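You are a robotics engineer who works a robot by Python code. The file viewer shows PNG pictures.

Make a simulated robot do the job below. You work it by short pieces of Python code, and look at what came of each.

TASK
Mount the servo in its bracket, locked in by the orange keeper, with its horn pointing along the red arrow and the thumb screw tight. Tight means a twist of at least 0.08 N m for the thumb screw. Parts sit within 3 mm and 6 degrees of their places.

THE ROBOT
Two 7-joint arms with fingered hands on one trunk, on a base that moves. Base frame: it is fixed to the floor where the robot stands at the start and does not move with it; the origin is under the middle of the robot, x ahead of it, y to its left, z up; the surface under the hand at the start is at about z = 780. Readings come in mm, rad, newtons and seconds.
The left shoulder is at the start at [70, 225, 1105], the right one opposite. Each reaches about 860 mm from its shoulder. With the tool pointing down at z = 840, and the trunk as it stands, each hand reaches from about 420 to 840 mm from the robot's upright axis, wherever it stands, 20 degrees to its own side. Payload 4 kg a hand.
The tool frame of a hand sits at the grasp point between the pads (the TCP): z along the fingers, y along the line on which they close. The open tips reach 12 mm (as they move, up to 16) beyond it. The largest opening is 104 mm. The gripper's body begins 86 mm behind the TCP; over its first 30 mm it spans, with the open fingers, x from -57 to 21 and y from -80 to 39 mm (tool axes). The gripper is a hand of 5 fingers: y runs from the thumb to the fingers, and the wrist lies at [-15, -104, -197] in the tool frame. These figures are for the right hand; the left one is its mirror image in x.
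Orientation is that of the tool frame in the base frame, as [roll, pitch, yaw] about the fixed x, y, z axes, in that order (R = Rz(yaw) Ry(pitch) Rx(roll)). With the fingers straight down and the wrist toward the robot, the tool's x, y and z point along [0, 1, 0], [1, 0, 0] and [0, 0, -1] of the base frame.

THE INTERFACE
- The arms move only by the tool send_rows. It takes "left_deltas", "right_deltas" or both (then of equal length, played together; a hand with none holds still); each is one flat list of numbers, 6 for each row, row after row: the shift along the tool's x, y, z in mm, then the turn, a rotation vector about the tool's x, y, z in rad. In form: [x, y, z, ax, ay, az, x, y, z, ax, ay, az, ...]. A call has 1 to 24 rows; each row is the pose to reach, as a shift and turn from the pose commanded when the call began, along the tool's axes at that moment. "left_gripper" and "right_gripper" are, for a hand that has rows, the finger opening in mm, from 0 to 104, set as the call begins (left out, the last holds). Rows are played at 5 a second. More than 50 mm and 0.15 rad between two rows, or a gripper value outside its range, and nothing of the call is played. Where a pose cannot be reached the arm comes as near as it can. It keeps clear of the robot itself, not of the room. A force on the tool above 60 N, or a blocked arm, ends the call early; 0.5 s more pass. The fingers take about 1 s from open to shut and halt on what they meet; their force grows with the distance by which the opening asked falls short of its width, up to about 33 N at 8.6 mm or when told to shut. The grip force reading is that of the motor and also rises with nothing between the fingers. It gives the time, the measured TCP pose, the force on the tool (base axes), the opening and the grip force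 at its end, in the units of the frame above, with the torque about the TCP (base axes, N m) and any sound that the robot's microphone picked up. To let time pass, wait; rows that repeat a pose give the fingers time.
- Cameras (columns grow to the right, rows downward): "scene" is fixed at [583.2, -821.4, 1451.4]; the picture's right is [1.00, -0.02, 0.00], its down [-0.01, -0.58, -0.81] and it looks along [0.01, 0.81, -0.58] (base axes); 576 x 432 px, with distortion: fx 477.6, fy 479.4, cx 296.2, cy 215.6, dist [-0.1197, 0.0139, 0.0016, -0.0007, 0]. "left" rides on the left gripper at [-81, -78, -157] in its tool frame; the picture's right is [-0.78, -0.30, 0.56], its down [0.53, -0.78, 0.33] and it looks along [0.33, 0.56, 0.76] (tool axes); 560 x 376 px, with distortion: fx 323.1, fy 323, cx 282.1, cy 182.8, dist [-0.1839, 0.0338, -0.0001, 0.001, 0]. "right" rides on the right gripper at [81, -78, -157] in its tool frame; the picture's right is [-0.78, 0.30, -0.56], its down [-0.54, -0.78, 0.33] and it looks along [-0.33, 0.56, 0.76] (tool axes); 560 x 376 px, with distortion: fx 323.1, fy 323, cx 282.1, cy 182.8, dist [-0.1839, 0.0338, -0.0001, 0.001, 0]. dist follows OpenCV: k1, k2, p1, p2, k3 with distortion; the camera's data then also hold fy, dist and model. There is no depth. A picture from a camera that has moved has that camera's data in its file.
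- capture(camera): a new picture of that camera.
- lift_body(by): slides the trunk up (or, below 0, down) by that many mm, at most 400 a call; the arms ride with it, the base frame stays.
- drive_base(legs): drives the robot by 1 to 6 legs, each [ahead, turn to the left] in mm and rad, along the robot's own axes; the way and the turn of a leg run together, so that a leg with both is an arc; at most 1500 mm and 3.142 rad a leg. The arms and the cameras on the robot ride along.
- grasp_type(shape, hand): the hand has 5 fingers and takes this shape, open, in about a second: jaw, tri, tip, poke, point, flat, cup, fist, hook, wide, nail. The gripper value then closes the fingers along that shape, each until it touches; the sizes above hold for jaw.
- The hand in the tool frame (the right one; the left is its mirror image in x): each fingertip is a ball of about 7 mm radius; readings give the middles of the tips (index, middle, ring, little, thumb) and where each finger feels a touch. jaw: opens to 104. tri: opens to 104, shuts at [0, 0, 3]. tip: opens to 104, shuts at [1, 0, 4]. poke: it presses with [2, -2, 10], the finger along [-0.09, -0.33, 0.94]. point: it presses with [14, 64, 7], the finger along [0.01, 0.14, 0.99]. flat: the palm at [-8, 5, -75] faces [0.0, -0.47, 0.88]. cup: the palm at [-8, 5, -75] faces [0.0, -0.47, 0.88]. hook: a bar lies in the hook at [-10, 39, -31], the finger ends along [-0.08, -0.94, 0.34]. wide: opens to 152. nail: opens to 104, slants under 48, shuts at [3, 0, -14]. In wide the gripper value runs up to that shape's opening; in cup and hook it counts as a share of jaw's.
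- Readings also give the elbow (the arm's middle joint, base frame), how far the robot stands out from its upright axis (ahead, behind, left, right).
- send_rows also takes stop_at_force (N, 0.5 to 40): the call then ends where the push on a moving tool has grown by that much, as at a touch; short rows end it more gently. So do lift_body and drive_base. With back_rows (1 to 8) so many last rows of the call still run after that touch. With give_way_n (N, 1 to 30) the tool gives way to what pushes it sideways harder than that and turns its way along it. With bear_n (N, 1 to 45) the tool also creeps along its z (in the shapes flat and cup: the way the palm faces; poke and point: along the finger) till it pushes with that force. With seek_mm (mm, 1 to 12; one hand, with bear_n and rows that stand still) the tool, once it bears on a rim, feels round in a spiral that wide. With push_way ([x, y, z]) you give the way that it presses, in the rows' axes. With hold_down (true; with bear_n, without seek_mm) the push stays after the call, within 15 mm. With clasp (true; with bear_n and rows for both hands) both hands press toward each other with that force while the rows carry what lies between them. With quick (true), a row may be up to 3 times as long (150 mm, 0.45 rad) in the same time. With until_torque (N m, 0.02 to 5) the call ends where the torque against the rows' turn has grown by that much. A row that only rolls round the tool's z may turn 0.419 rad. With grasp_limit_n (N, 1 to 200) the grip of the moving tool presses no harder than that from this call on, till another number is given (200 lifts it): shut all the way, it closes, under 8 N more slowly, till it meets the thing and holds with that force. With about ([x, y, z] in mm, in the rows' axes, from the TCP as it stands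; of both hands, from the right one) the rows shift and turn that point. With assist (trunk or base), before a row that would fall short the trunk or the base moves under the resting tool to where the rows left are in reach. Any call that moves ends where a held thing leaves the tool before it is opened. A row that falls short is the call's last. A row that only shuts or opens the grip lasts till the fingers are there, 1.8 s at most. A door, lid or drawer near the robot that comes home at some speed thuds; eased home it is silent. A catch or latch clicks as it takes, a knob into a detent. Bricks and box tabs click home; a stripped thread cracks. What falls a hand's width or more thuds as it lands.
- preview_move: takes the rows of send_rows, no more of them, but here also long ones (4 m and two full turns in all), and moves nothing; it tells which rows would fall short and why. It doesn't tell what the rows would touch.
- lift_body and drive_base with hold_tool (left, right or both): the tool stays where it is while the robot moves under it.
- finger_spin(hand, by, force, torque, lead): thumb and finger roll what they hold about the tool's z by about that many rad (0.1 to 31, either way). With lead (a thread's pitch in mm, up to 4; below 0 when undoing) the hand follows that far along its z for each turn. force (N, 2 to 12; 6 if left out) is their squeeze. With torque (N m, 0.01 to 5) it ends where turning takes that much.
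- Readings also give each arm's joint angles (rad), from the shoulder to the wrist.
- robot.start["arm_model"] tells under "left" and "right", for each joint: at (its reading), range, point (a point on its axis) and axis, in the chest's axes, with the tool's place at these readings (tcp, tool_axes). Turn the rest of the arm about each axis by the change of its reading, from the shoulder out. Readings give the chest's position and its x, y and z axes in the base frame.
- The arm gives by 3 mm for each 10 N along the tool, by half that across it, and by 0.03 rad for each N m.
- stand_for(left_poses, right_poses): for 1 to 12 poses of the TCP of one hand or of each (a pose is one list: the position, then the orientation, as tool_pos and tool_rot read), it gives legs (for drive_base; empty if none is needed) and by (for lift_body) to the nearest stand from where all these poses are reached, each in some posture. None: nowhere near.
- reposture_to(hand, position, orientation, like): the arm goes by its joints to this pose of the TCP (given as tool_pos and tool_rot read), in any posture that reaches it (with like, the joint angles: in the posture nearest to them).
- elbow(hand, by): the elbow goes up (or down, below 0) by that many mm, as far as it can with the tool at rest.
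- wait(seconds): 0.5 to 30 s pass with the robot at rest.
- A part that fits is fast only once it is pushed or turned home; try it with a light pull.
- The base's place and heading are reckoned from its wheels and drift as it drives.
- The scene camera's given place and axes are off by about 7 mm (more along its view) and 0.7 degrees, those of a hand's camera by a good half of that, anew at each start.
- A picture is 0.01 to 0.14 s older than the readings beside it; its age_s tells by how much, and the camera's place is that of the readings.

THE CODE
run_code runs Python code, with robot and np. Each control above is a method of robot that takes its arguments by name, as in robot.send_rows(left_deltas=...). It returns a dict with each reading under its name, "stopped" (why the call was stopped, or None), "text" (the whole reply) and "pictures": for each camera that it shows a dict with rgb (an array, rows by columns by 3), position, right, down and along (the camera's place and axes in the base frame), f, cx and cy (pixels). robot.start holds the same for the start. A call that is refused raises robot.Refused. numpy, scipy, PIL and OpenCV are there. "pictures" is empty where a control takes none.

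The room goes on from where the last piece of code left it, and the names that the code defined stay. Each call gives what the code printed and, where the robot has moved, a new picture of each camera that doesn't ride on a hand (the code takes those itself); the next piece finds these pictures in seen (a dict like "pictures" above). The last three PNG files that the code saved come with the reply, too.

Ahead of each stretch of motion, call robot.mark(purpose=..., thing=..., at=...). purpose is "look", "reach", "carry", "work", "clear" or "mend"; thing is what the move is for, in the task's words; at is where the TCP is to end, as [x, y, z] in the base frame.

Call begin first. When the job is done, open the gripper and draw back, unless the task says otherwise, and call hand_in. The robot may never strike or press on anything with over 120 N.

Request:
begin()

```text
The code runs in /workdir/runs/start0.
time_s: 0.0
left_tool_pos: [510.4, 242.8, 1126.6]
left_tool_rot: [-3.141, 0.0, 1.571]
left_contact_force: [0.7, 0.8, -0.2]
left_torque: [0.03, 0.02, 0.04]
left_gripper_width: 103.5
left_gripper_force: 0.1
left_shape: jaw
left_fingertips: [[-5.7, 57.8, 3.0], [10.7, 58.7, 4.5], [27.7, 59.8, 0.7], [43.0, 57.2, -19.1], [0.0, -58.5, 2.3]]
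left_joint angles: [1.475, 0.784, -0.67, 1.911, 1.164, -2.011, 0.803]
left_elbow: [312.1, 449.5, 1097.2]
right_tool_pos: [606.3, -182.3, 1113.0]
right_tool_rot: [3.141, -0.001, 1.57]
right_contact_force: [0.6, -0.6, 0.2]
right_torque: [0.02, 0.0, -0.03]
right_gripper_width: 103.7
right_gripper_force: 0.0
right_shape: jaw
right_fingertips: [[6.0, 57.7, 3.3], [-11.5, 58.7, 3.7], [-28.2, 59.0, -0.9], [-43.3, 56.5, -18.5], [-0.5, -58.7, 2.9]]
right_joint angles: [1.63, 0.611, -0.997, 1.585, -2.047, 1.765, -2.354]
right_elbow: [348.9, -400.2, 1134.2]
trunk travel left (down, up): [-600.0, 340.0]
robot x, y, heading: [-1.6, -0.9, 0.005]
stands out: [681.0, 270.0, 530.0, 481.0]
chest position: [-0.0, -0.3, 1104.5]
chest axes: [[1.0, 0.0, -0.0002], [0.0, 1.0, 0.0], [0.0002, 0.0, 1.0]]
at 0 s; pictures: scene
```

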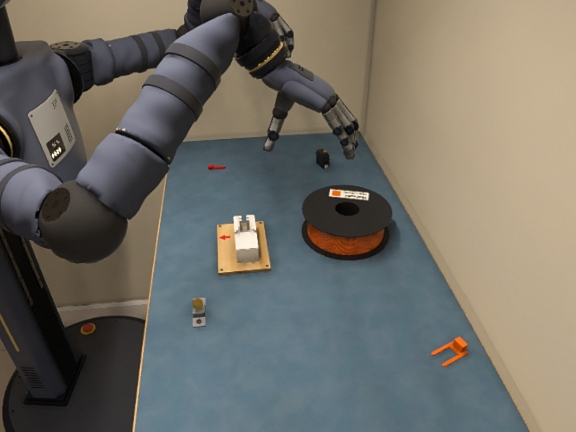

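```python
from PIL import Image
import cv2, json
print(robot.start.keys())
pics={}
for c in ['scene','left','right']:
    r=robot.capture(camera=c)
    p=r['pictures'][c]; pics[c]=p
    print(c,{k:v for k,v in p.items() if k!='rgb'})
def save(p,name,s=2,box=None):
    im=Image.fromarray(p['rgb'] if isinstance(p,dict) else p)
    if box: im=im.crop(box)
    im=im.resize((int(im.width*s),int(im.height*s)),Image.BICUBIC); im.save(name)
save(pics['scene'],'a.png',3,(140,120,520,400))
save(pics['left'],'b.png');save(pics['right'],'c.png')
print(robot.start['arm_model'])
```

```text
dict_keys(['stopped', 'text', 'time_s', 'left_tool_pos', 'left_tool_rot', 'left_contact_force', 'left_torque', 'left_gripper_width', 'left_gripper_force', 'left_shape', 'left_fingertips', 'left_joint angles', 'left_elbow', 'right_tool_pos', 'right_tool_rot', 'right_contact_force', 'right_torque', 'right_gripper_width', 'right_gripper_force', 'right_shape', 'right_fingertips', 'right_joint angles', 'right_elbow', 'trunk travel left (down, up)', 'robot x, y, heading', 'stands out', 'chest position', 'chest axes', 'pictures', 'arm_model'])
scene {'position': array([ 583.2, -821.4, 1451.4]), 'right': array([ 0.9999, -0.0155,  0.    ]), 'down': array([-0.009 , -0.5794, -0.815 ]), 'along': array([ 0.0126,  0.8149, -0.5795]), 'f': 477.6, 'cx': 296.2, 'cy': 215.6, 'fy': 479.4, 'dist': array([-0.1197,  0.0139,  0.0016, -0.0007,  0.    ]), 'model': 'radial', 'age_s': 0.02}
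left {'position': array([ 432.7,  160. , 1284.1]), 'right': array([-0.2958, -0.7764, -0.5567]), 'down': array([-0.7763,  0.5349, -0.3335]), 'along': array([ 0.5567,  0.3334, -0.7609]), 'f': 323.1, 'cx': 282.1, 'cy': 182.8, 'fy': 323.0, 'dist': array([-1.839e-01,  3.380e-02, -1.000e-04,  1.000e-03,  0.000e+00]), 'model': 'radial', 'age_s': 0.046}
right {'position': array([ 527.5, -100.8, 1269.9]), 'right': array([ 0.2971, -0.7761,  0.5563]), 'down': array([-0.7773, -0.5349, -0.3312]), 'along': array([ 0.5546, -0.3339, -0.7622]), 'f': 323.1, 'cx': 282.1, 'cy': 182.8, 'fy': 323.0, 'dist': array([-1.839e-01,  3.380e-02, -1.000e-04,  1.000e-03,  0.000e+00]), 'model': 'radial', 'age_s': 0.027}
{'left': {'at': [1.47515, 0.78295, -0.67073, 1.91044, 1.16483, -2.0101, 0.80233], 'range': [[-1.15192, 2.96706], [-0.40143, 2.56563], [-2.56563, 2.56563], [0.03491, 2.51327], [-2.86234, 2.86234], [-2.00713, 2.00713], [-3.00197, 3.00197]], 'point': [[69.8, 155.0, 0.1], [69.8, 225.0, 0.1], [139.6, 294.8, -6.6], [312.9, 448.9, -7.4], [354.1, 394.7, 67.5], [406.1, 257.6, 218.9], [439.2, 257.6, 174.9]], 'axis': [[0.0, -1.0, 0.0], [0.0954, 0.0, 0.9954], [-0.7056, -0.7053, 0.0676], [0.4908, -0.5553, -0.6714], [-0.2468, 0.6505, -0.7183], [-0.5739, -0.6953, -0.4325], [-0.6018, -0.0001, 0.7987]], 'slides': [False, False, False, False, False, False, False], 'tcp': [510.5, 242.6, 21.6], 'tool_axes': [[-0.0004, 1.0, -0.0002], [1.0, 0.0004, -0.0001], [-0.0001, -0.0002, -1.0]]}, 'right': {'at': [1.62961, 0.61121, -0.99606, 1.58563, -2.04762, 1.76435, -2.35375], 'range': [[-1.15192, 2.96706], [-0.40143, 2.56563], [-2.56563, 2.56563], [0.03491, 2.51327], [-2.86234, 2.86234], [-2.00713, 2.00713], [-3.00197, 3.00197]], 'point': [[69.8, -155.0, 0.1], [69.8, -225.0, 0.1], [150.7, -281.9, 4.8], [348.5, -400.7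, 27.4], [408.3, -342.9, 85.1], [500.4, -196.3, 205.3], [533.5, -196.2, 161.4]], 'axis': [[0.0, -1.0, 0.0], [0.0589, 0.0, -0.9983], [0.8175, -0.5739, 0.0482], [-0.3609, -0.4452, 0.8195], [0.4367, 0.6957, 0.5703], [-0.5665, 0.7051, -0.4265], [0.6018, 0.0004, -0.7987]], 'slides': [False, False, False, False, False, False, False], 'tcp': [604.8, -181.2, 8.1], 'tool_axes': [[-0.0005, 1.0, 0.0002], [1.0, 0.0005, -0.0001], [-0.0001, 0.0002, -1.0]]}}
at 0 s; pictures: a.png, b.png, c.png
```

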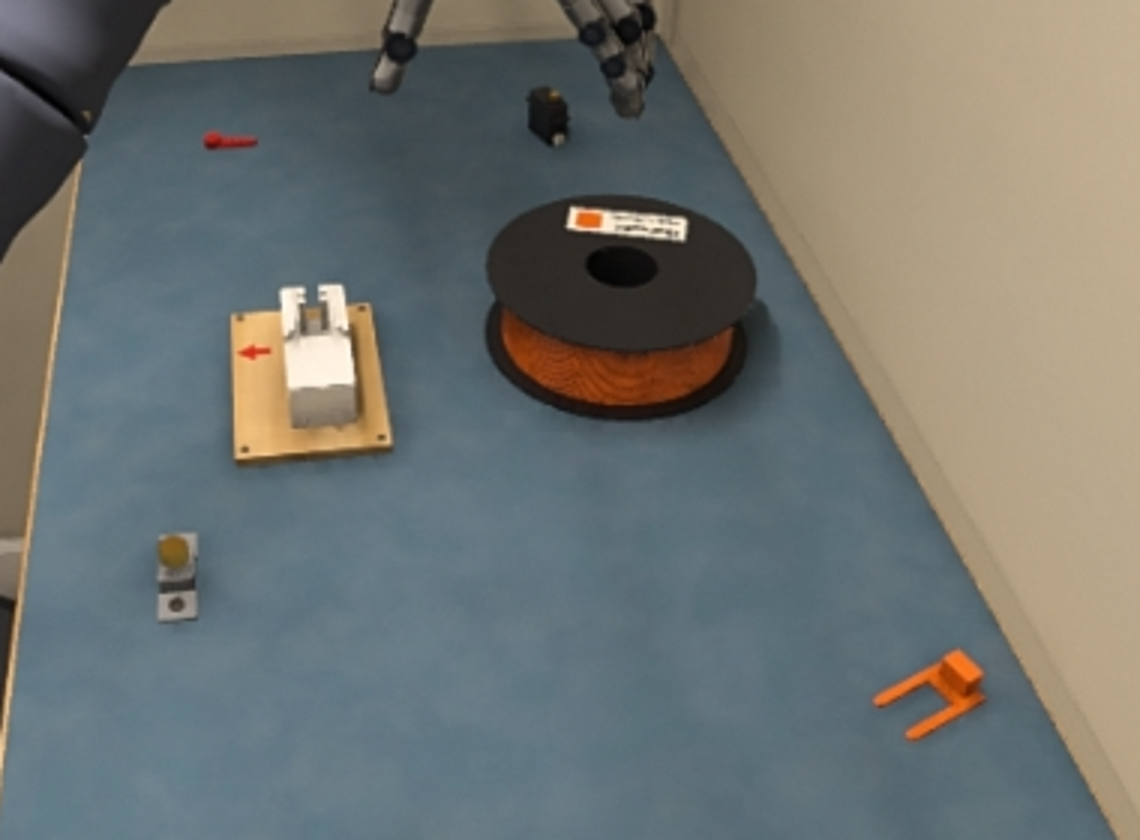

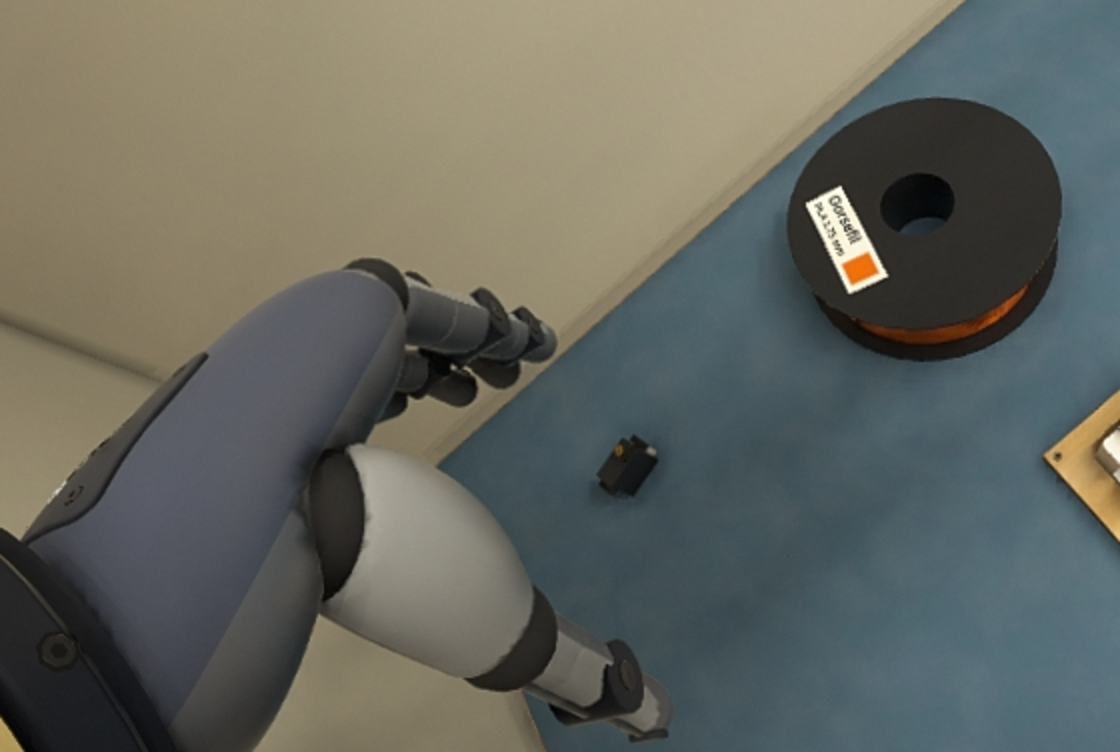

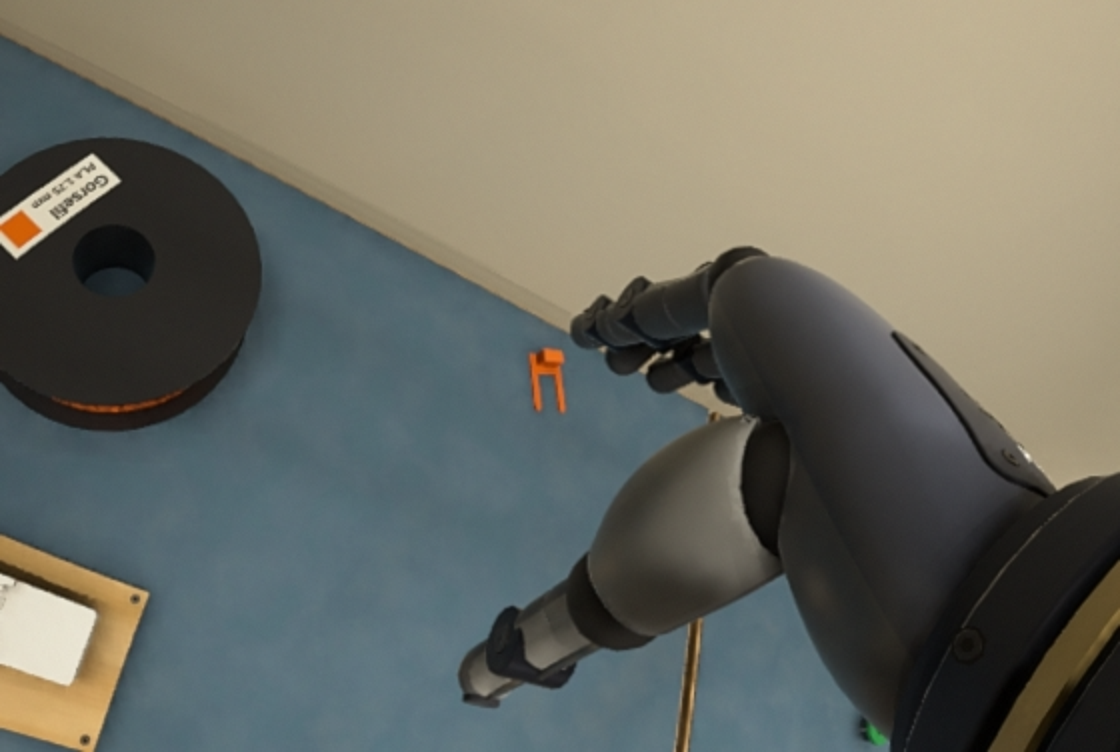

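```python
from scipy.spatial.transform import Rotation as Rot
def K_(p): return np.array([[p['f'],0,p['cx']],[0,p['fy'],p['cy']],[0,0,1.]])
def Rc(p): return np.array([p['right'],p['down'],p['along']]).T
def ray(p,u,v):
    n=cv2.undistortPointsIter(np.array([[[u,v]]],float),K_(p),np.array(p['dist'],float),None,None,(3,100,1e-9))[0,0]
    d=Rc(p)@np.array([n[0],n[1],1]); return d/np.linalg.norm(d)
def onz(p,u,v,z):
    d=ray(p,u,v); o=np.array(p['position']); return o+d*(z-o[2])/d[2]
def proj(p,X):
    X=np.atleast_2d(np.array(X,float)); Y=(X-p['position'])@Rc(p)
    return cv2.projectPoints(Y,np.zeros(3),np.zeros(3),K_(p),np.array(p['dist'],float))[0][:,0]
def tri(obs):
    A=np.zeros((3,3));b=np.zeros(3)
    for p,u,v in obs:
        d=ray(p,u,v);M=np.eye(3)-np.outer(d,d);A+=M;b+=M@p['position']
    X=np.linalg.solve(A,b)
    return X,[np.round(proj(p,X)[0]-[u,v],1) for p,u,v in obs]
def zoom(p,box,s,name=None,grid=10,gamma=1.0):
    a=p['rgb'] if isinstance(p,dict) else p
    if gamma!=1: a=(255*(a/255.)**gamma).astype(np.uint8)
    im=np.array(Image.fromarray(a).crop(box).resize((int((box[2]-box[0])*s),int((box[3]-box[1])*s)),Image.BICUBIC))
    if grid:
        for u in range((box[0]//grid+1)*grid,box[2],grid):
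            x=int((u-box[0]+.5)*s); cv2.line(im,(x,0),(x,8),(255,255,0),1); cv2.putText(im,str(u),(x-12,20),0,0.4,(255,255,0),1)
        for v in range((box[1]//grid+1)*grid,box[3],grid):
            y=int((v-box[1]+.5)*s); cv2.line(im,(0,y),(8,y),(255,255,0),1); cv2.putText(im,str(v),(10,y+4),0,0.4,(255,255,0),1)
    if name: Image.fromarray(im).save(name)
    return im
np.set_printoptions(precision=2,suppress=True,linewidth=160)
S=pics['scene']
for n,(u,v,z) in dict(horn_hub=(211,167,785),horn_tip=(225,167,785),servo=(322,160,795),b1=(220,225,790),b2=(261,222,790),b3=(267,266,790),b4=(221,269,790),arrowtip=(219.5,237.3,790),arrowtail=(230,237,790),screw=(198,304,810),keeper=(460,345,795),spool=(347,208,845)).items():
    print(n,onz(S,u,v,z))
zoom(S,(205,200,285,280),12,'a.png')
a=zoom(S,(180,285,220,335),12);b=zoom(S,(422,325,477,375),12)
Image.fromarray(np.hstack([a,b])).save('b.png')
a=zoom(S,(305,140,340,175),14,gamma=.6);b=zoom(pics['left'],(292,212,337,257),14*35/45,gamma=.6); c=zoom(S,(200,150,235,185),14)
Image.fromarray(np.hstack([a[:489],b[:489],c[:489]])).save('c.png')
```

```text
horn_hub [360.69 355.63 785.  ]
horn_tip [400.49 354.66 785.  ]
servo [675.02 372.21 795.  ]
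b1 [419.33  73.82 790.  ]
b2 [514.58  84.15 790.  ]
b3 [533.94 -70.93 790.  ]
b4 [438.77 -79.12 790.  ]
arrowtip [423.5   27.38 790.  ]
arrowtail [447.16  28.15 790.  ]
screw [ 410.92 -197.98  810.  ]
keeper [ 877.98 -291.32  795.  ]
spool [710.87  58.92 845.  ]
at 0 s; pictures: a.png, b.png, c.png
```

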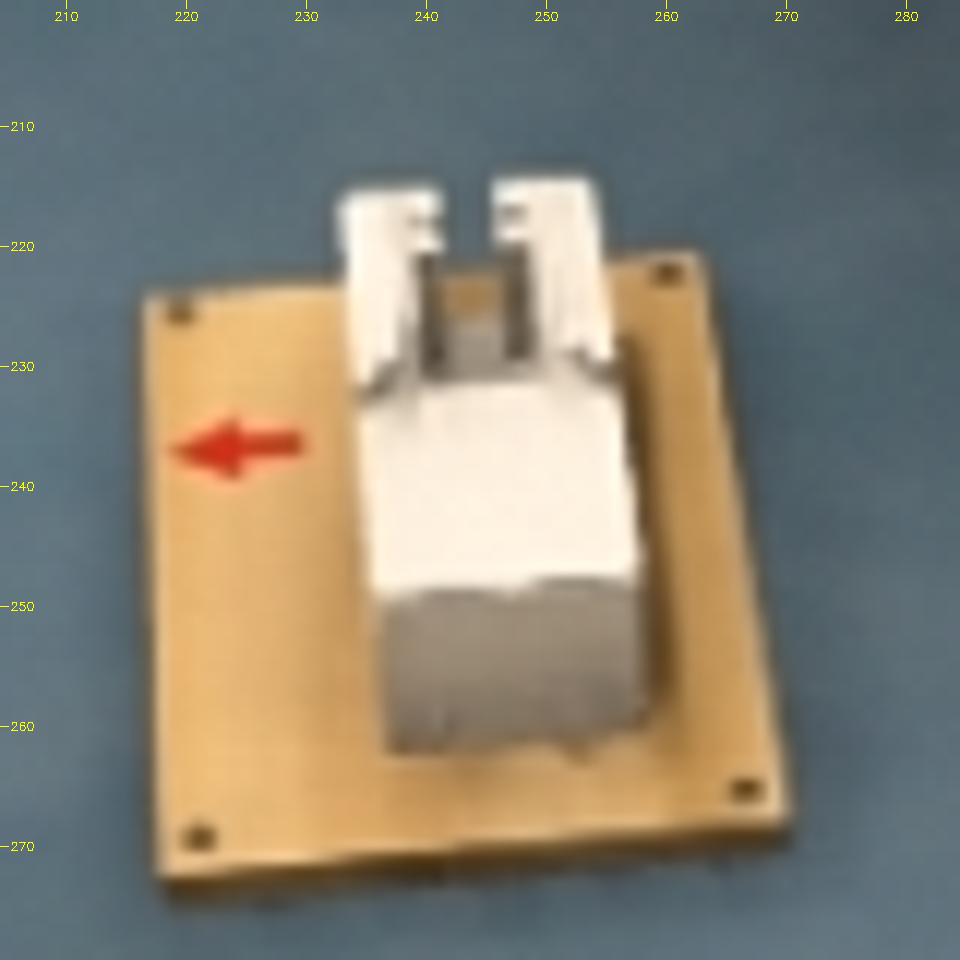

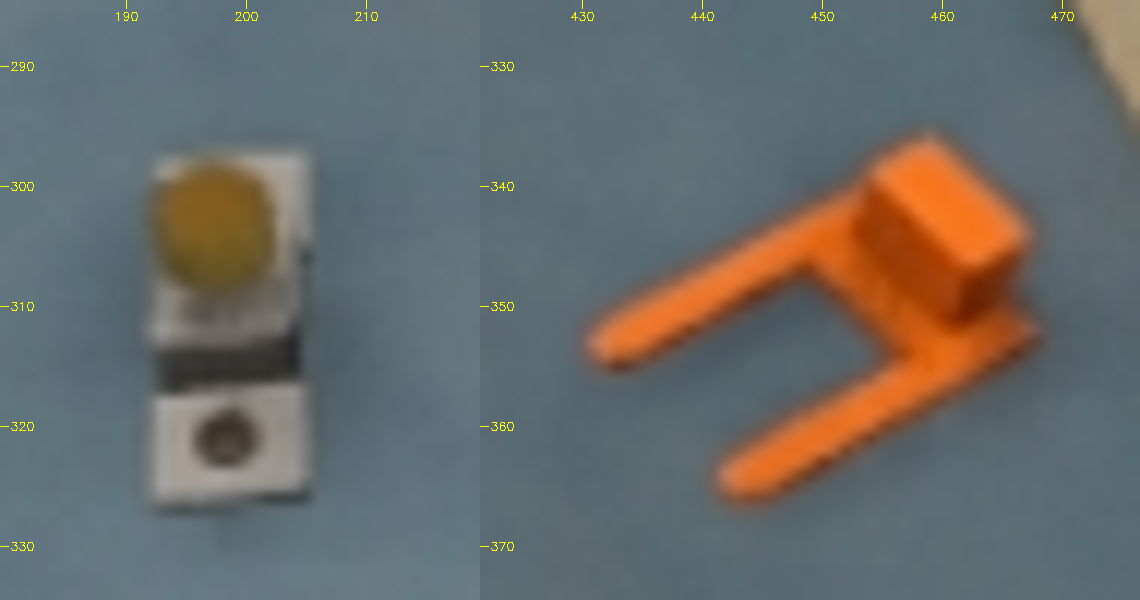

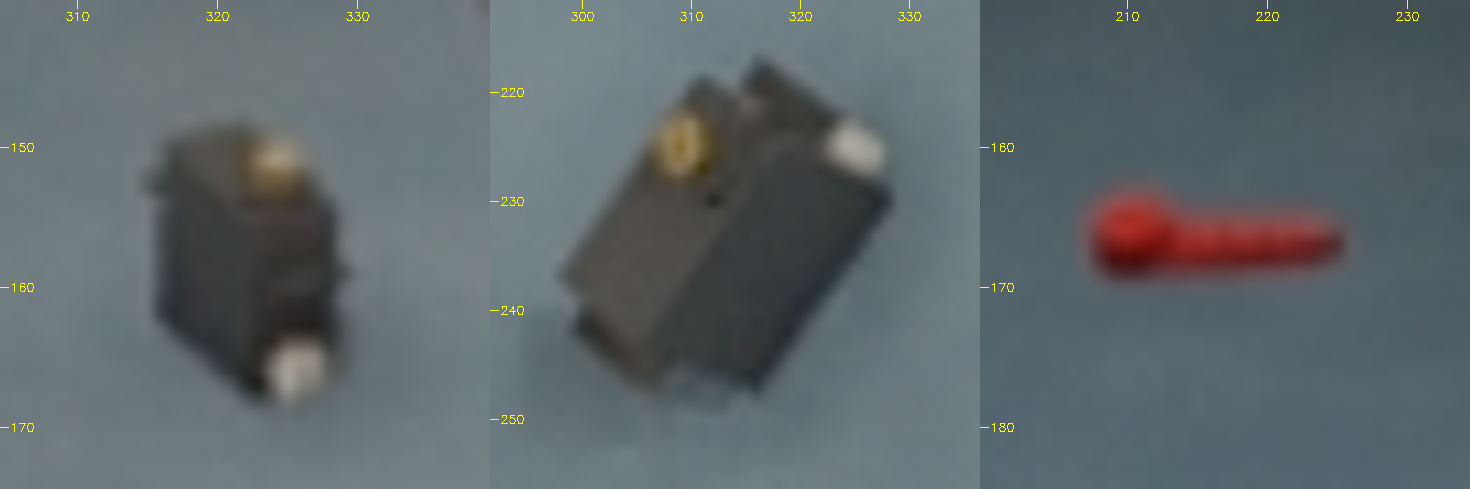

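```python
def Rh(h):
    h=np.radians(h); return np.array([[-np.sin(h),np.cos(h),0],[np.cos(h),np.sin(h),0],[0,0,-1.]]).T
def rpy(R): return Rot.from_matrix(R).as_euler('xyz')
def Rm(r): return Rot.from_euler('xyz',r).as_matrix()
def pose(p,R): return [float(x) for x in list(p)+list(rpy(R))]
for n,(u,v,z) in dict(fe1=(524,425,780),fe2=(360,135,780),ne1=(135,425,780),ne2=(168,165,780),brk1=(233,215.5,825),brk2=(254,214.5,825),brk3=(236,249.5,818),brk4=(257.5,247.5,818),brk3b=(237,262.3,790),kt1=(432,353.5,783),kt2=(443,364.5,783),kk=(460.5,341,800)).items():
    print(n,onz(S,u,v,z))
print(tri([(S,324,150.5),(pics['left'],309,224.7)]))
print(tri([(S,325.5,165.5),(pics['left'],325,225)]))
print(tri([(S,432,353.5),(pics['right'],269,204.5)]))
print(tri([(S,266.5,265.2),(pics['right'],67.7,299)]))
print(tri([(S,260,222.2),(pics['left'],528.5,228.2)]))
for hand,n,P in [('left','servo',(675,372,815)),('left','brk',(475,15,830)),('right','brk',(475,15,830)),('left','horn',(361,356,790)),('right','keeper',(878,-291,795)),('right','screw',(411,-198,810))]:
    out=[]
    for h in range(-150,181,30):
        r=robot.stand_for(**{hand+'_poses':[pose(P,Rh(h))]})
        out.append((h,r.get('legs'),r.get('by')))
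    print(hand,n,out)
print(r)
```

```text
fe1 [ 943.28 -441.05  780.  ]
fe2 [809.12 563.66 780.  ]
ne1 [ 341.6  -426.18  780.  ]
ne2 [232.17 379.57 780.  ]
brk1 [453.49  62.12 825.  ]
brk2 [501.    65.26 825.  ]
brk3 [469.56 -50.24 818.  ]
brk4 [514.15 -44.28 818.  ]
brk3b [470.29 -58.43 790.  ]
kt1 [ 828.25 -298.18  783.  ]
kt2 [ 841.86 -322.21  783.  ]
kk [ 879.13 -286.62  800.  ]
(array([669.78, 341.87, 835.61]), [array([-2.8,  1.8]), array([-3.8, -4. ])])
(array([673.92, 330.23, 795.24]), [array([-3. ,  1.8]), array([-3.7, -4.1])])
(array([ 823.75, -303.12,  787.43]), [array([-1.4,  0.7]), array([ 0.5, -1.4])])
(array([533.21, -89.29, 808.26]), [array([-0.5,  0. ]), array([ 0.3, -0.8])])
(array([506.01,  66.43, 800.76]), [array([-3.3,  0.6]), array([-3.9, -4.4])])
left servo [(-150, [[0.0, 0.321], [237.2, 0.0], [0.0, -0.321]], 0.0), (-120, [[225.0, 0.0]], 0.0), (-90, [[0.0, 0.464], [167.7, 0.0], [0.0, -0.464]], 0.0), (-60, [[150.0, 0.0]], 0.0), (-30, [[75.0, 0.0]], 0.0), (0, [[75.0, 0.0]], 0.0), (30, [[75.0, 0.0]], 0.0), (60, [[75.0, 0.0]], 0.0), (90, [[150.0, 0.0]], 0.0), (120, [[150.0, 0.0]], 0.0), (150, [[225.0, 0.0]], 0.0), (180, [[225.0, 0.0]], 0.0)]
left brk [(-150, [[75.0, 0.0]], 0.0), (-120, [], 0.0), (-90, [], 0.0), (-60, [], 0.0), (-30, [], 0.0), (0, [], 0.0), (30, [], 0.0), (60, [], 0.0), (90, [], 0.0), (120, [[75.0, 0.0]], 0.0), (150, [[75.0, 0.0]], 0.0), (180, [[75.0, 0.0]], 0.0)]
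right brk [(-150, [[0.0, 0.785], [106.1, 0.0], [0.0, -0.785]], 0.0), (-120, [[75.0, 0.0]], 0.0), (-90, [[75.0, 0.0]], 0.0), (-60, [], 0.0), (-30, [], 0.0), (0, [], 0.0), (30, [], 0.0), (60, [], 0.0), (90, [], 0.0), (120, [], 0.0), (150, [[75.0, 0.0]], 0.0), (180, [[75.0, 0.0]], 0.0)]
left horn [(-150, [], 0.0), (-120, [], 0.0), (-90, [], 0.0), (-60, [], 0.0), (-30, [], 0.0), (0, [], 0.0), (30, [], 0.0), (60, [], 0.0), (90, [], 0.0), (120, [], 0.0), (150, [], 0.0), (180, [], 0.0)]
right keeper [(-150, [[0.0, -0.464], [335.4, 0.0], [0.0, 0.988]], 0.0), (-120, [[300.0, 0.0], [0.0, 0.262]], 0.0), (-90, [[300.0, 0.0]], 0.0), (-60, [[300.0, 0.0]], 0.0), (-30, [[225.0, 0.0]], 0.0), (0, [[225.0, 0.0]], 0.0), (30, [[0.0, -0.321], [237.2, 0.0], [0.0, 0.321]], 0.0), (60, [[300.0, 0.0]], 0.0), (90, [[0.0, -0.244], [309.2, 0.0], [0.0, 0.506]], 0.0), (120, [[0.0, -0.464], [335.4, 0.0], [0.0, 0.988]], 0.0), (150, [[0.0, -0.464], [335.4, 0.0], [0.0, 0.988]], 0.0), (180, [[0.0, -0.464], [335.4, 0.0], [0.0, 0.988]], 0.0)]
right screw [(-150, [], 0.0), (-120, [], 0.0), (-90, [], 0.0), (-60, [], 0.0), (-30, [], 0.0), (0, [], 0.0), (30, [], 0.0), (60, [], 0.0), (90, [], 0.0), (120, [], 0.0), (150, [], 0.0), (180, [], 0.0)]
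{'stopped': None, 'text': 'legs: []\nby: 0.0', 'legs': [], 'by': 0.0, 'pictures': {}}
at 0 s; pictures: scene
```

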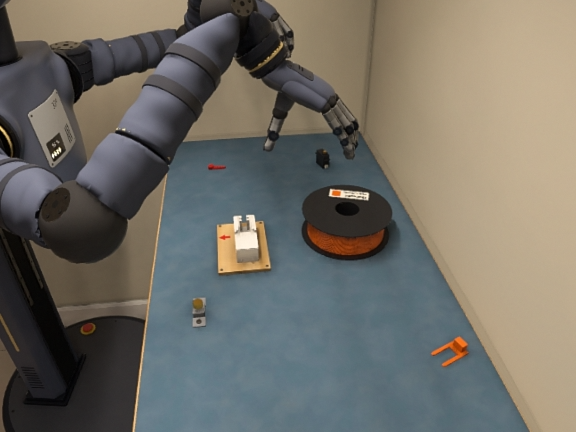

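```python
AM=robot.start['arm_model']
def fk(hand,q):
    m=AM[hand]; R=np.eye(3); t=np.zeros(3); pts=[]
    for i in range(7):
        a=np.array(m['axis'][i]);a=a/np.linalg.norm(a);p=np.array(m['point'][i])
        pts.append(R@p+t)
        Ri=Rot.from_rotvec(a*(q[i]-m['at'][i])).as_matrix()
        t=t+R@(p-Ri@p); R=R@Ri
    return R@np.array(m['tcp'])+t, R@np.array(m['tool_axes']).T, np.array(pts)
from scipy.optimize import least_squares
def ik(hand,P,R,q0,chest=(0,0,1104.5),ch=0,w=0.5):
    Rz=Rot.from_euler('z',ch).as_matrix()
    Pl=Rz.T@(np.array(P,float)-chest); Rl=Rz.T@R
    rg=np.array(AM[hand]['range']); q0=np.clip(q0,rg[:,0]+1e-3,rg[:,1]-1e-3)
    def f(q):
        p,r,_=fk(hand,q)
        return np.r_[p-Pl,200*Rot.from_matrix(r@Rl.T).as_rotvec(),w*(q-q0)]
    s=least_squares(f,q0,bounds=(rg[:,0],rg[:,1]),max_nfev=60)
    return s.x,np.linalg.norm(s.fun[:6])
for h in ['left','right']:
    p,R,pts=fk(h,AM[h]['at']); print(np.linalg.norm(pts[3]-pts[1]),np.linalg.norm(pts[5]-pts[3]),np.linalg.norm(p-pts[5]))
im=zoom(S,(0,0,260,432),2.5,grid=20)
for x in range(-200,301,100):
    q=proj(S,[[x,0,z] for z in range(0,1300,100)])
    for k,(u,v) in enumerate(q):
        if 0<u<260 and 0<v<432: cv2.circle(im,(int(u*2.5),int(v*2.5)),2,(0,255,0),-1); cv2.putText(im,f"{x//100},{k}",(int(u*2.5)+3,int(v*2.5)),0,.3,(0,255,0),1)
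Image.fromarray(im).save('a.png')
zoom(pics['right'],(0,250,100,376),8,'b.png')
```

```text
330.5829245439032 310.63422219710435 223.72226085036777
330.5895793880986 310.6467125208313 223.6408057578044
at 0 s; pictures: a.png, b.png
```

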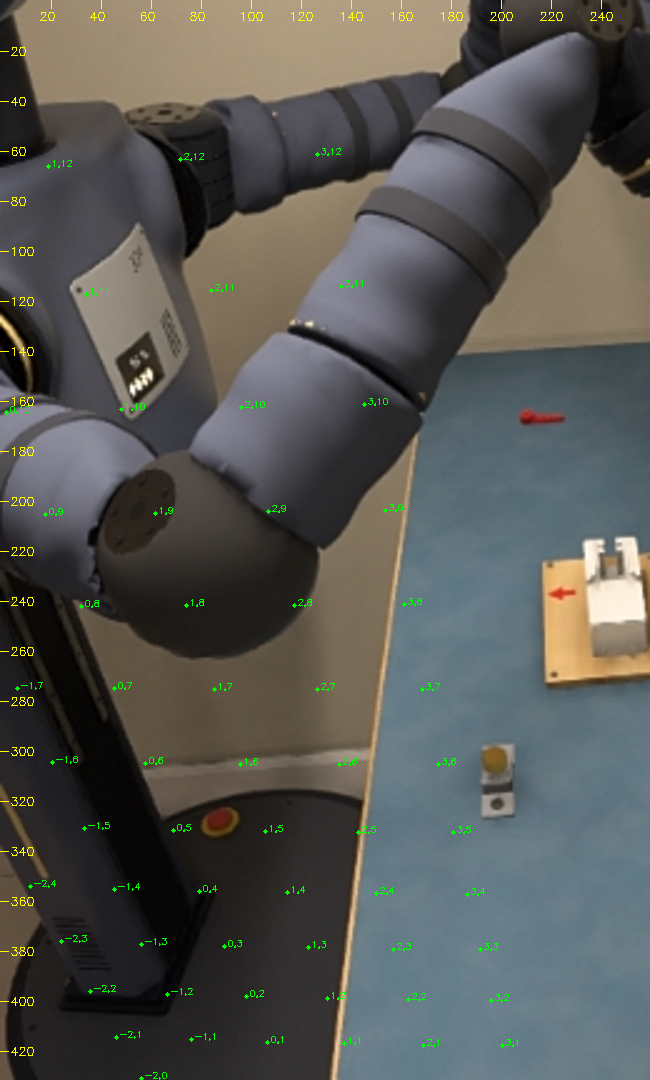

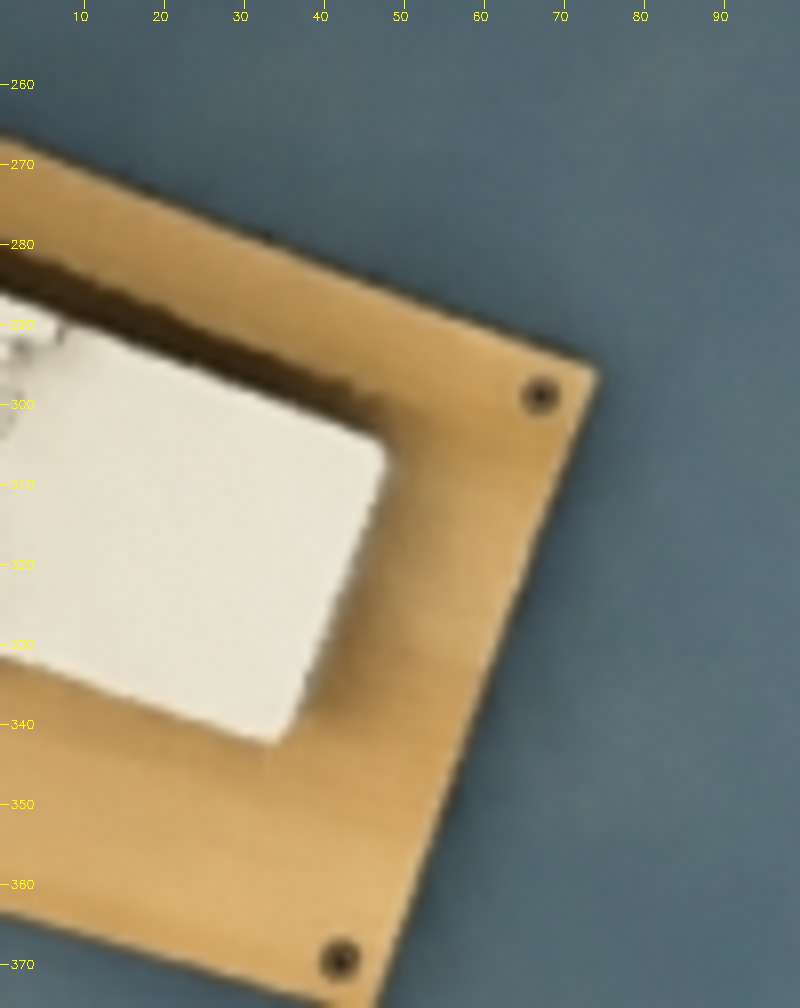

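```python
def tilt(R,ax,deg): return R@Rot.from_euler(ax,deg,degrees=True).as_matrix()
def sf(L=None,Rr=None):
    kw={}
    if L: kw['left_poses']=L
    if Rr: kw['right_poses']=Rr
    r=robot.stand_for(**kw); return r['text'].replace('\n',' ')
SV=(675,360,812);BK=(477,25,835);KP=(876,-290,795);HN=(361,350,788);SC=(411,-198,812)
print('servo 20->186',sf([pose(SV,Rh(20)),pose(BK,Rh(186))]))
print('servo -160->6',sf([pose(SV,Rh(-160)),pose(BK,Rh(6))]))
for t in [0,15,30,-15,-30]:
    R=tilt(Rh(117),'y',t); print('keeper',t,R[:,2],sf(None,[pose(KP,R)]), '|', sf(None,[pose(KP,R),pose((485,-30,835),tilt(Rh(6),'y',t))]))
    R=tilt(Rh(-63),'y',t); print('keeper-63',t,R[:,2],sf(None,[pose(KP,R)]))
for t in [0,15,30,-15,-30]:
    R=tilt(Rh(27),'x',t); print('keeper27',t,R[:,2],sf(None,[pose(KP,R)]))
print('all',sf([pose(SV,Rh(20)),pose(BK,Rh(186)),pose(HN,Rh(-91)),pose(BK,Rh(96))],[pose(KP,tilt(Rh(117),'y',-30)),pose((485,-30,835),tilt(Rh(6),'y',-30)),pose(SC,Rh(60)),pose(BK,Rh(60))]))
```

```text
servo 20->186 legs: [[75.0, 0.0]] by: 0.0
servo -160->6 legs: [[0.0, 0.464], [167.7, 0.0], [0.0, -0.726]] by: -100.0
keeper 0 [ 0.  0. -1.] legs: [[0.0, -0.464], [335.4, 0.0], [0.0, 0.726]] by: 0.0 | legs: [[0.0, -0.785], [318.2, 0.0], [0.0, 1.833]] by: 0.0
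keeper-63 0 [ 0.  0. -1.] legs: [[300.0, 0.0]] by: 0.0
keeper 15 [-0.23 -0.12 -0.97] legs: [[0.0, -0.464], [335.4, 0.0], [0.0, 0.988]] by: 0.0 | legs: [[0.0, -0.927], [375.0, 0.0], [0.0, 1.974]] by: -100.0
keeper-63 15 [ 0.23  0.12 -0.97] legs: [[225.0, 0.0]] by: 0.0
keeper 30 [-0.45 -0.23 -0.87] legs: [[0.0, -0.464], [335.4, 0.0], [0.0, 0.988]] by: 0.0 | legs: None by: None
keeper-63 30 [ 0.45  0.23 -0.87] legs: [[150.0, 0.0]] by: -100.0
keeper -15 [ 0.23  0.12 -0.97] legs: [[0.0, -0.244], [309.2, 0.0], [0.0, 0.506]] by: 0.0 | legs: [[0.0, -0.588], [270.4, 0.0], [0.0, 1.112]] by: 0.0
keeper-63 -15 [-0.23 -0.12 -0.97] legs: [[300.0, 0.0]] by: 0.0
keeper -30 [ 0.45  0.23 -0.87] legs: [[0.0, -0.244], [309.2, 0.0], [0.0, 0.244]] by: 0.0 | legs: [[0.0, -0.321], [237.2, 0.0], [0.0, 0.845]] by: 0.0
keeper-63 -30 [-0.45 -0.23 -0.87] legs: [[300.0, 0.0], [0.0, 0.262]] by: 0.0
keeper27 0 [ 0.  0. -1.] legs: [[0.0, -0.321], [237.2, 0.0], [0.0, 0.321]] by: 0.0
keeper27 15 [-0.23 -0.12 -0.97] legs: [[300.0, 0.0]] by: 0.0
keeper27 30 [-0.45 -0.23 -0.87] legs: [[300.0, 0.0], [0.0, 0.262]] by: 0.0
keeper27 -15 [ 0.23  0.12 -0.97] legs: [[225.0, 0.0]] by: 0.0
keeper27 -30 [ 0.45  0.23 -0.87] legs: [[0.0, -0.464], [167.7, 0.0], [0.0, 0.464]] by: -100.0
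all legs: None by: None
at 0 s; pictures: scene
```

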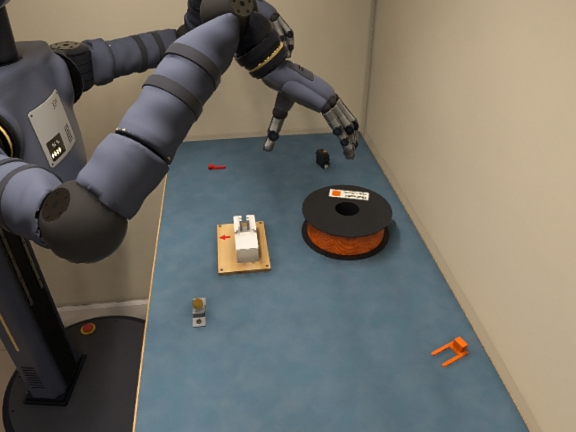

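```python
from scipy.spatial.transform import Slerp
from scipy.interpolate import PchipInterpolator
ST=dict(robot.start)
def upd(r):
    global ST
    if 'left_tool_pos' in r: ST=r
    return r
def cur(h): return np.array(ST[h+'_tool_pos'],float),Rm(ST[h+'_tool_rot'])
def head(R): return np.degrees(np.arctan2(R[1,1],R[0,1]))
def torows(h,poses,base=None):
    p0,R0=base or cur(h); out=[]
    for p,R in poses: out+=list(R0.T@(np.array(p,float)-p0))+list(Rot.from_matrix(R0.T@R).as_rotvec())
    return [float(x) for x in out]
def prev(h,poses):
    r=robot.preview_move(**{h+'_deltas':torows(h,poses)}); return r['text']
print(prev('left',[((675,360,900),Rh(20)),(SV,Rh(20)),((675,360,900),Rh(20)),((600,250,930),Rh(70)),((520,120,930),Rh(130)),((477,25,900),Rh(186)),(BK,Rh(186))]))
print(prev('left',[((675,360,900),Rh(20)),(SV,Rh(20)),((675,360,900),Rh(20)),((600,250,930),Rh(-45)),((520,120,930),Rh(-110)),((477,25,900),Rh(186)),(BK,Rh(186))]))
print(prev('left',[((600,300,1000),Rh(-80)),((675,360,900),Rh(-160)),(SV,Rh(-160)),((675,360,900),Rh(-160)),((600,250,930),Rh(-100)),((520,120,930),Rh(-50)),((477,25,900),Rh(6)),(BK,Rh(6))]))
print(prev('left',[((675,360,900),Rh(-70)),(SV,Rh(-70)),((675,360,900),Rh(-70)),((600,250,930),Rh(-10)),((520,120,930),Rh(50)),((477,25,900),Rh(96)),(BK,Rh(96))]))
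print(prev('left',[((675,360,900),Rh(110)),(SV,Rh(110)),((675,360,900),Rh(110)),((600,250,930),Rh(50)),((520,120,930),Rh(-20)),((477,25,900),Rh(-84)),(BK,Rh(-84))]))
```

```text
every row is in reach
left fingertips at the last pose, as now bent (base frame): [[419.0, 25.0, 832.0], [420.0, 8.0, 831.0], [421.0, -9.0, 835.0], [425.0, -24.0, 854.0], [536.0, 31.0, 833.0]]
every row is in reach
left fingertips at the last pose, as now bent (base frame): [[419.0, 25.0, 832.0], [420.0, 8.0, 831.0], [421.0, -9.0, 835.0], [425.0, -24.0, 854.0], [536.0, 31.0, 833.0]]
left hand would fall short: row 2, 3, 4, 5 (row 2: joint 6 at its end (1 is at the shoulder); short by 85.0 mm and 0.855 rad; another posture of the arm reaches the last pose; with assist the robot looks for a place from which the rows are in reach)
left fingertips at the last pose, as now bent (base frame): [[536.0, 25.0, 832.0], [535.0, 42.0, 831.0], [534.0, 59.0, 835.0], [530.0, 73.0, 854.0], [419.0, 18.0, 833.0]]
every row is in reach
left fingertips at the last pose, as now bent (base frame): [[477.0, 83.0, 832.0], [460.0, 82.0, 831.0], [443.0, 81.0, 835.0], [429.0, 77.0, 854.0], [484.0, -34.0, 833.0]]
every row is in reach
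left fingertips at the last pose, as now bent (base frame): [[478.0, -34.0, 832.0], [495.0, -33.0, 831.0], [512.0, -32.0, 835.0], [526.0, -28.0, 854.0], [471.0, 83.0, 833.0]]
at 0 s; pictures: scene
```

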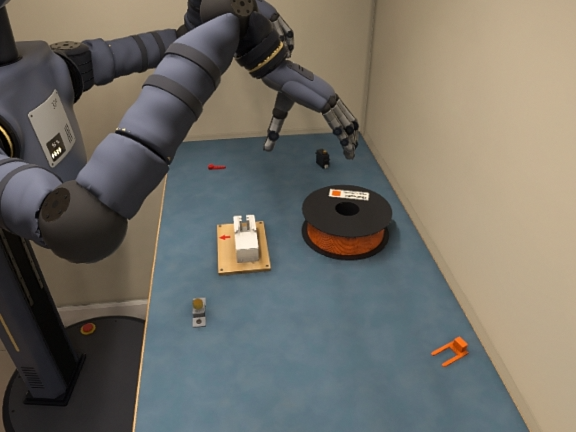

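```python
def path(h,wps,vmax=38.,wmax=0.13,nmin=3,start=None,ease=True):
    """smooth way through waypoints [(p,R)...] -> list of row poses"""
    p0,R0=start or cur(h)
    Ps=[p0]+[np.array(p,float) for p,_ in wps]; Rs=[R0]+[R for _,R in wps]
    d=[max(np.linalg.norm(Ps[i+1]-Ps[i])/vmax,Rot.from_matrix(Rs[i].T@Rs[i+1]).magnitude()/wmax,1e-3) for i in range(len(wps))]
    s=np.r_[0,np.cumsum(d)]; T=s[-1]
    fp=PchipInterpolator(s,np.array(Ps),axis=0) if len(s)>2 else (lambda t:Ps[0]+(Ps[1]-Ps[0])*t/T)
    fr=Slerp(s,Rot.from_matrix(np.array(Rs)))
    n=max(nmin,int(np.ceil(T))+(2 if ease else 0))
    while True:
        v=np.ones(n)
        if ease and n>=5: v[0]=.4;v[1]=.8;v[-1]=.3;v[-2]=.7
        elif ease and n>=3: v[0]=.7;v[-1]=.5
        t=np.minimum(np.cumsum(v)/v.sum()*T,T)
        out=[(np.array(fp(x)),fr(x).as_matrix()) for x in t]
        allp=[(p0,R0)]+out
        if all(np.linalg.norm(a[0]-b[0])<48 and Rot.from_matrix(a[1].T@b[1]).magnitude()<0.146 for a,b in zip(allp,allp[1:])): return out
        n+=1
def rep(r,h):
    p,R=np.array(r[h+'_tool_pos']),Rm(r[h+'_tool_rot'])
    print(f"t={r['time_s']} stop={r['stopped']} {h} p={p} head={head(R):.1f} z={R[:,2].round(3)} F={r[h+'_contact_force']} T={r[h+'_torque']} w={r[h+'_gripper_width']} gf={r[h+'_gripper_force']}")
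    for l in r['text'].split('\n'):
        if any(k in l for k in ['sound','touch','short','mean','heard','click','felt','went','roll']): print('   ',l)
def send(h,poses,grip=None,base=None,quiet=False,**kw):
    a={h+'_deltas':torows(h,poses,base)}
    if grip is not None: a[h+'_gripper']=float(grip)
    r=upd(robot.send_rows(**a,**kw))
    if not quiet: rep(r,h)
    return r
def go(h,wps,grip=None,vmax=38.,wmax=.13,nmin=3,check=True,**kw):
    ps=path(h,wps,vmax,wmax,nmin)
    assert len(ps)<=24,len(ps)
    if check:
        t=prev(h,ps)
        assert t.startswith('every row'),t
    return send(h,ps,grip,**kw)
PIC={}
def cap(c,name):
    r=robot.capture(camera=c); p=dict(r['pictures'][c]); p['cam']=c
    if c!='scene':
        src=r if c+'_tool_pos' in r else ST
        p['tp']=np.array(src[c+'_tool_pos']);p['tR']=Rm(src[c+'_tool_rot']);p['tips']=np.array(src[c+'_fingertips'])
    p['base']=ST['robot x, y, heading']
    PIC[name]=p; return p
cap('left','L0');cap('right','R0');cap('scene','S0')
print(onz(PIC['L0'],309,224.7,822),onz(S,324,150.5,822))
print(onz(PIC['L0'],298,237,818),onz(PIC['L0'],311,218.5,818),onz(PIC['L0'],306.5,243,818),onz(PIC['L0'],318,225,818))
robot.mark(purpose='reach',thing='servo',at=[672,355,890])
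r=upd(robot.grasp_type(shape='tri',hand='left')); print(r['left_fingertips'])
r=go('left',[((668,352,890),Rh(20))],grip=60)
print(r['text'])
p=cap('left','L1'); save(p,'a.png')
```

```text
[666.68 343.66 822.  ] [680.24 378.34 822.  ]
[659.52 372.58 818.  ] [676.81 337.6  818.  ] [641.81 361.76 818.  ] [659.45 330.42 818.  ]
[[-8.0, 58.4, 2.9], [9.1, 58.7, 3.6], [25.5, -7.4, -50.1], [36.7, -9.1, -54.8], [0.0, -58.5, 2.3]]
t=2.1 stop=stopped in row 4 (left hand): the arm was blocked (forearm on something outside); the commanded pose is now the measured one left p=[ 532.1  253.7 1094.9] head=2.5 z=[-0.01  0.   -1.  ] F=[-1.3, 0.3, -0.7] T=[-0.04, 0.01, -0.01] w=46.9 gf=13.3
time_s: 2.1
left_tool_pos: [532.1, 253.7, 1094.9]
left_tool_rot: [-3.137, -0.003, 1.614]
left_contact_force: [-1.3, 0.3, -0.7]
left_torque: [-0.04, 0.01, -0.01]
left_gripper_width: 46.9
left_gripper_force: 13.3
left_shape: tri
left_fingertips: [[-8.2, 32.3, 3.7], [9.0, 32.8, 3.0], [25.2, -7.5, -57.8], [35.8, -7.2, -65.0], [-1.0, -24.2, 1.9]]
left_joint angles: [1.477, 0.874, -0.829, 1.909, 1.162, -1.852, 0.838]
left_elbow: [293.4, 467.1, 1105.0]
right_tool_pos: [606.7, -181.2, 1114.4]
right_tool_rot: [3.141, -0.001, 1.57]
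right_contact_force: [0.1, 0.4, -0.6]
right_torque: [0.01, 0.0, -0.01]
right_gripper_width: 103.7
right_gripper_force: 0.1
right_shape: jaw
right_fingertips: [[6.0, 57.7, 3.3], [-11.5, 58.7, 3.7], [-28.2, 59.0, -0.9], [-43.3, 56.5, -18.5], [-0.5, -58.7, 2.9]]
right_joint angles: [1.623, 0.616, -1.004, 1.593, -2.047, 1.756, -2.347]
right_elbow: [347.3, -400.5, 1137.4]
left joints allow a turn about the tool's z of: [2.443, -2.269]
the left forearm leant on something, up to 21 N
trunk travel left (down, up): [-606.0, 334.0]
robot x, y, heading: [-1.6, -0.9, 0.005]
stands out: [682.0, 270.0, 549.0, 483.0]
chest position: [0.9, 0.9, 1109.5]
chest axes: [[1.0, 0.0003, -0.0006], [-0.0003, 1.0, 0.0003], [0.0006, -0.0003, 1.0]]
stops so far: 1
stopped in row 4 (left hand): the arm was blocked (forearm on something outside); the commanded pose is now the measured one
at 3 s; pictures: scene, a.png
```

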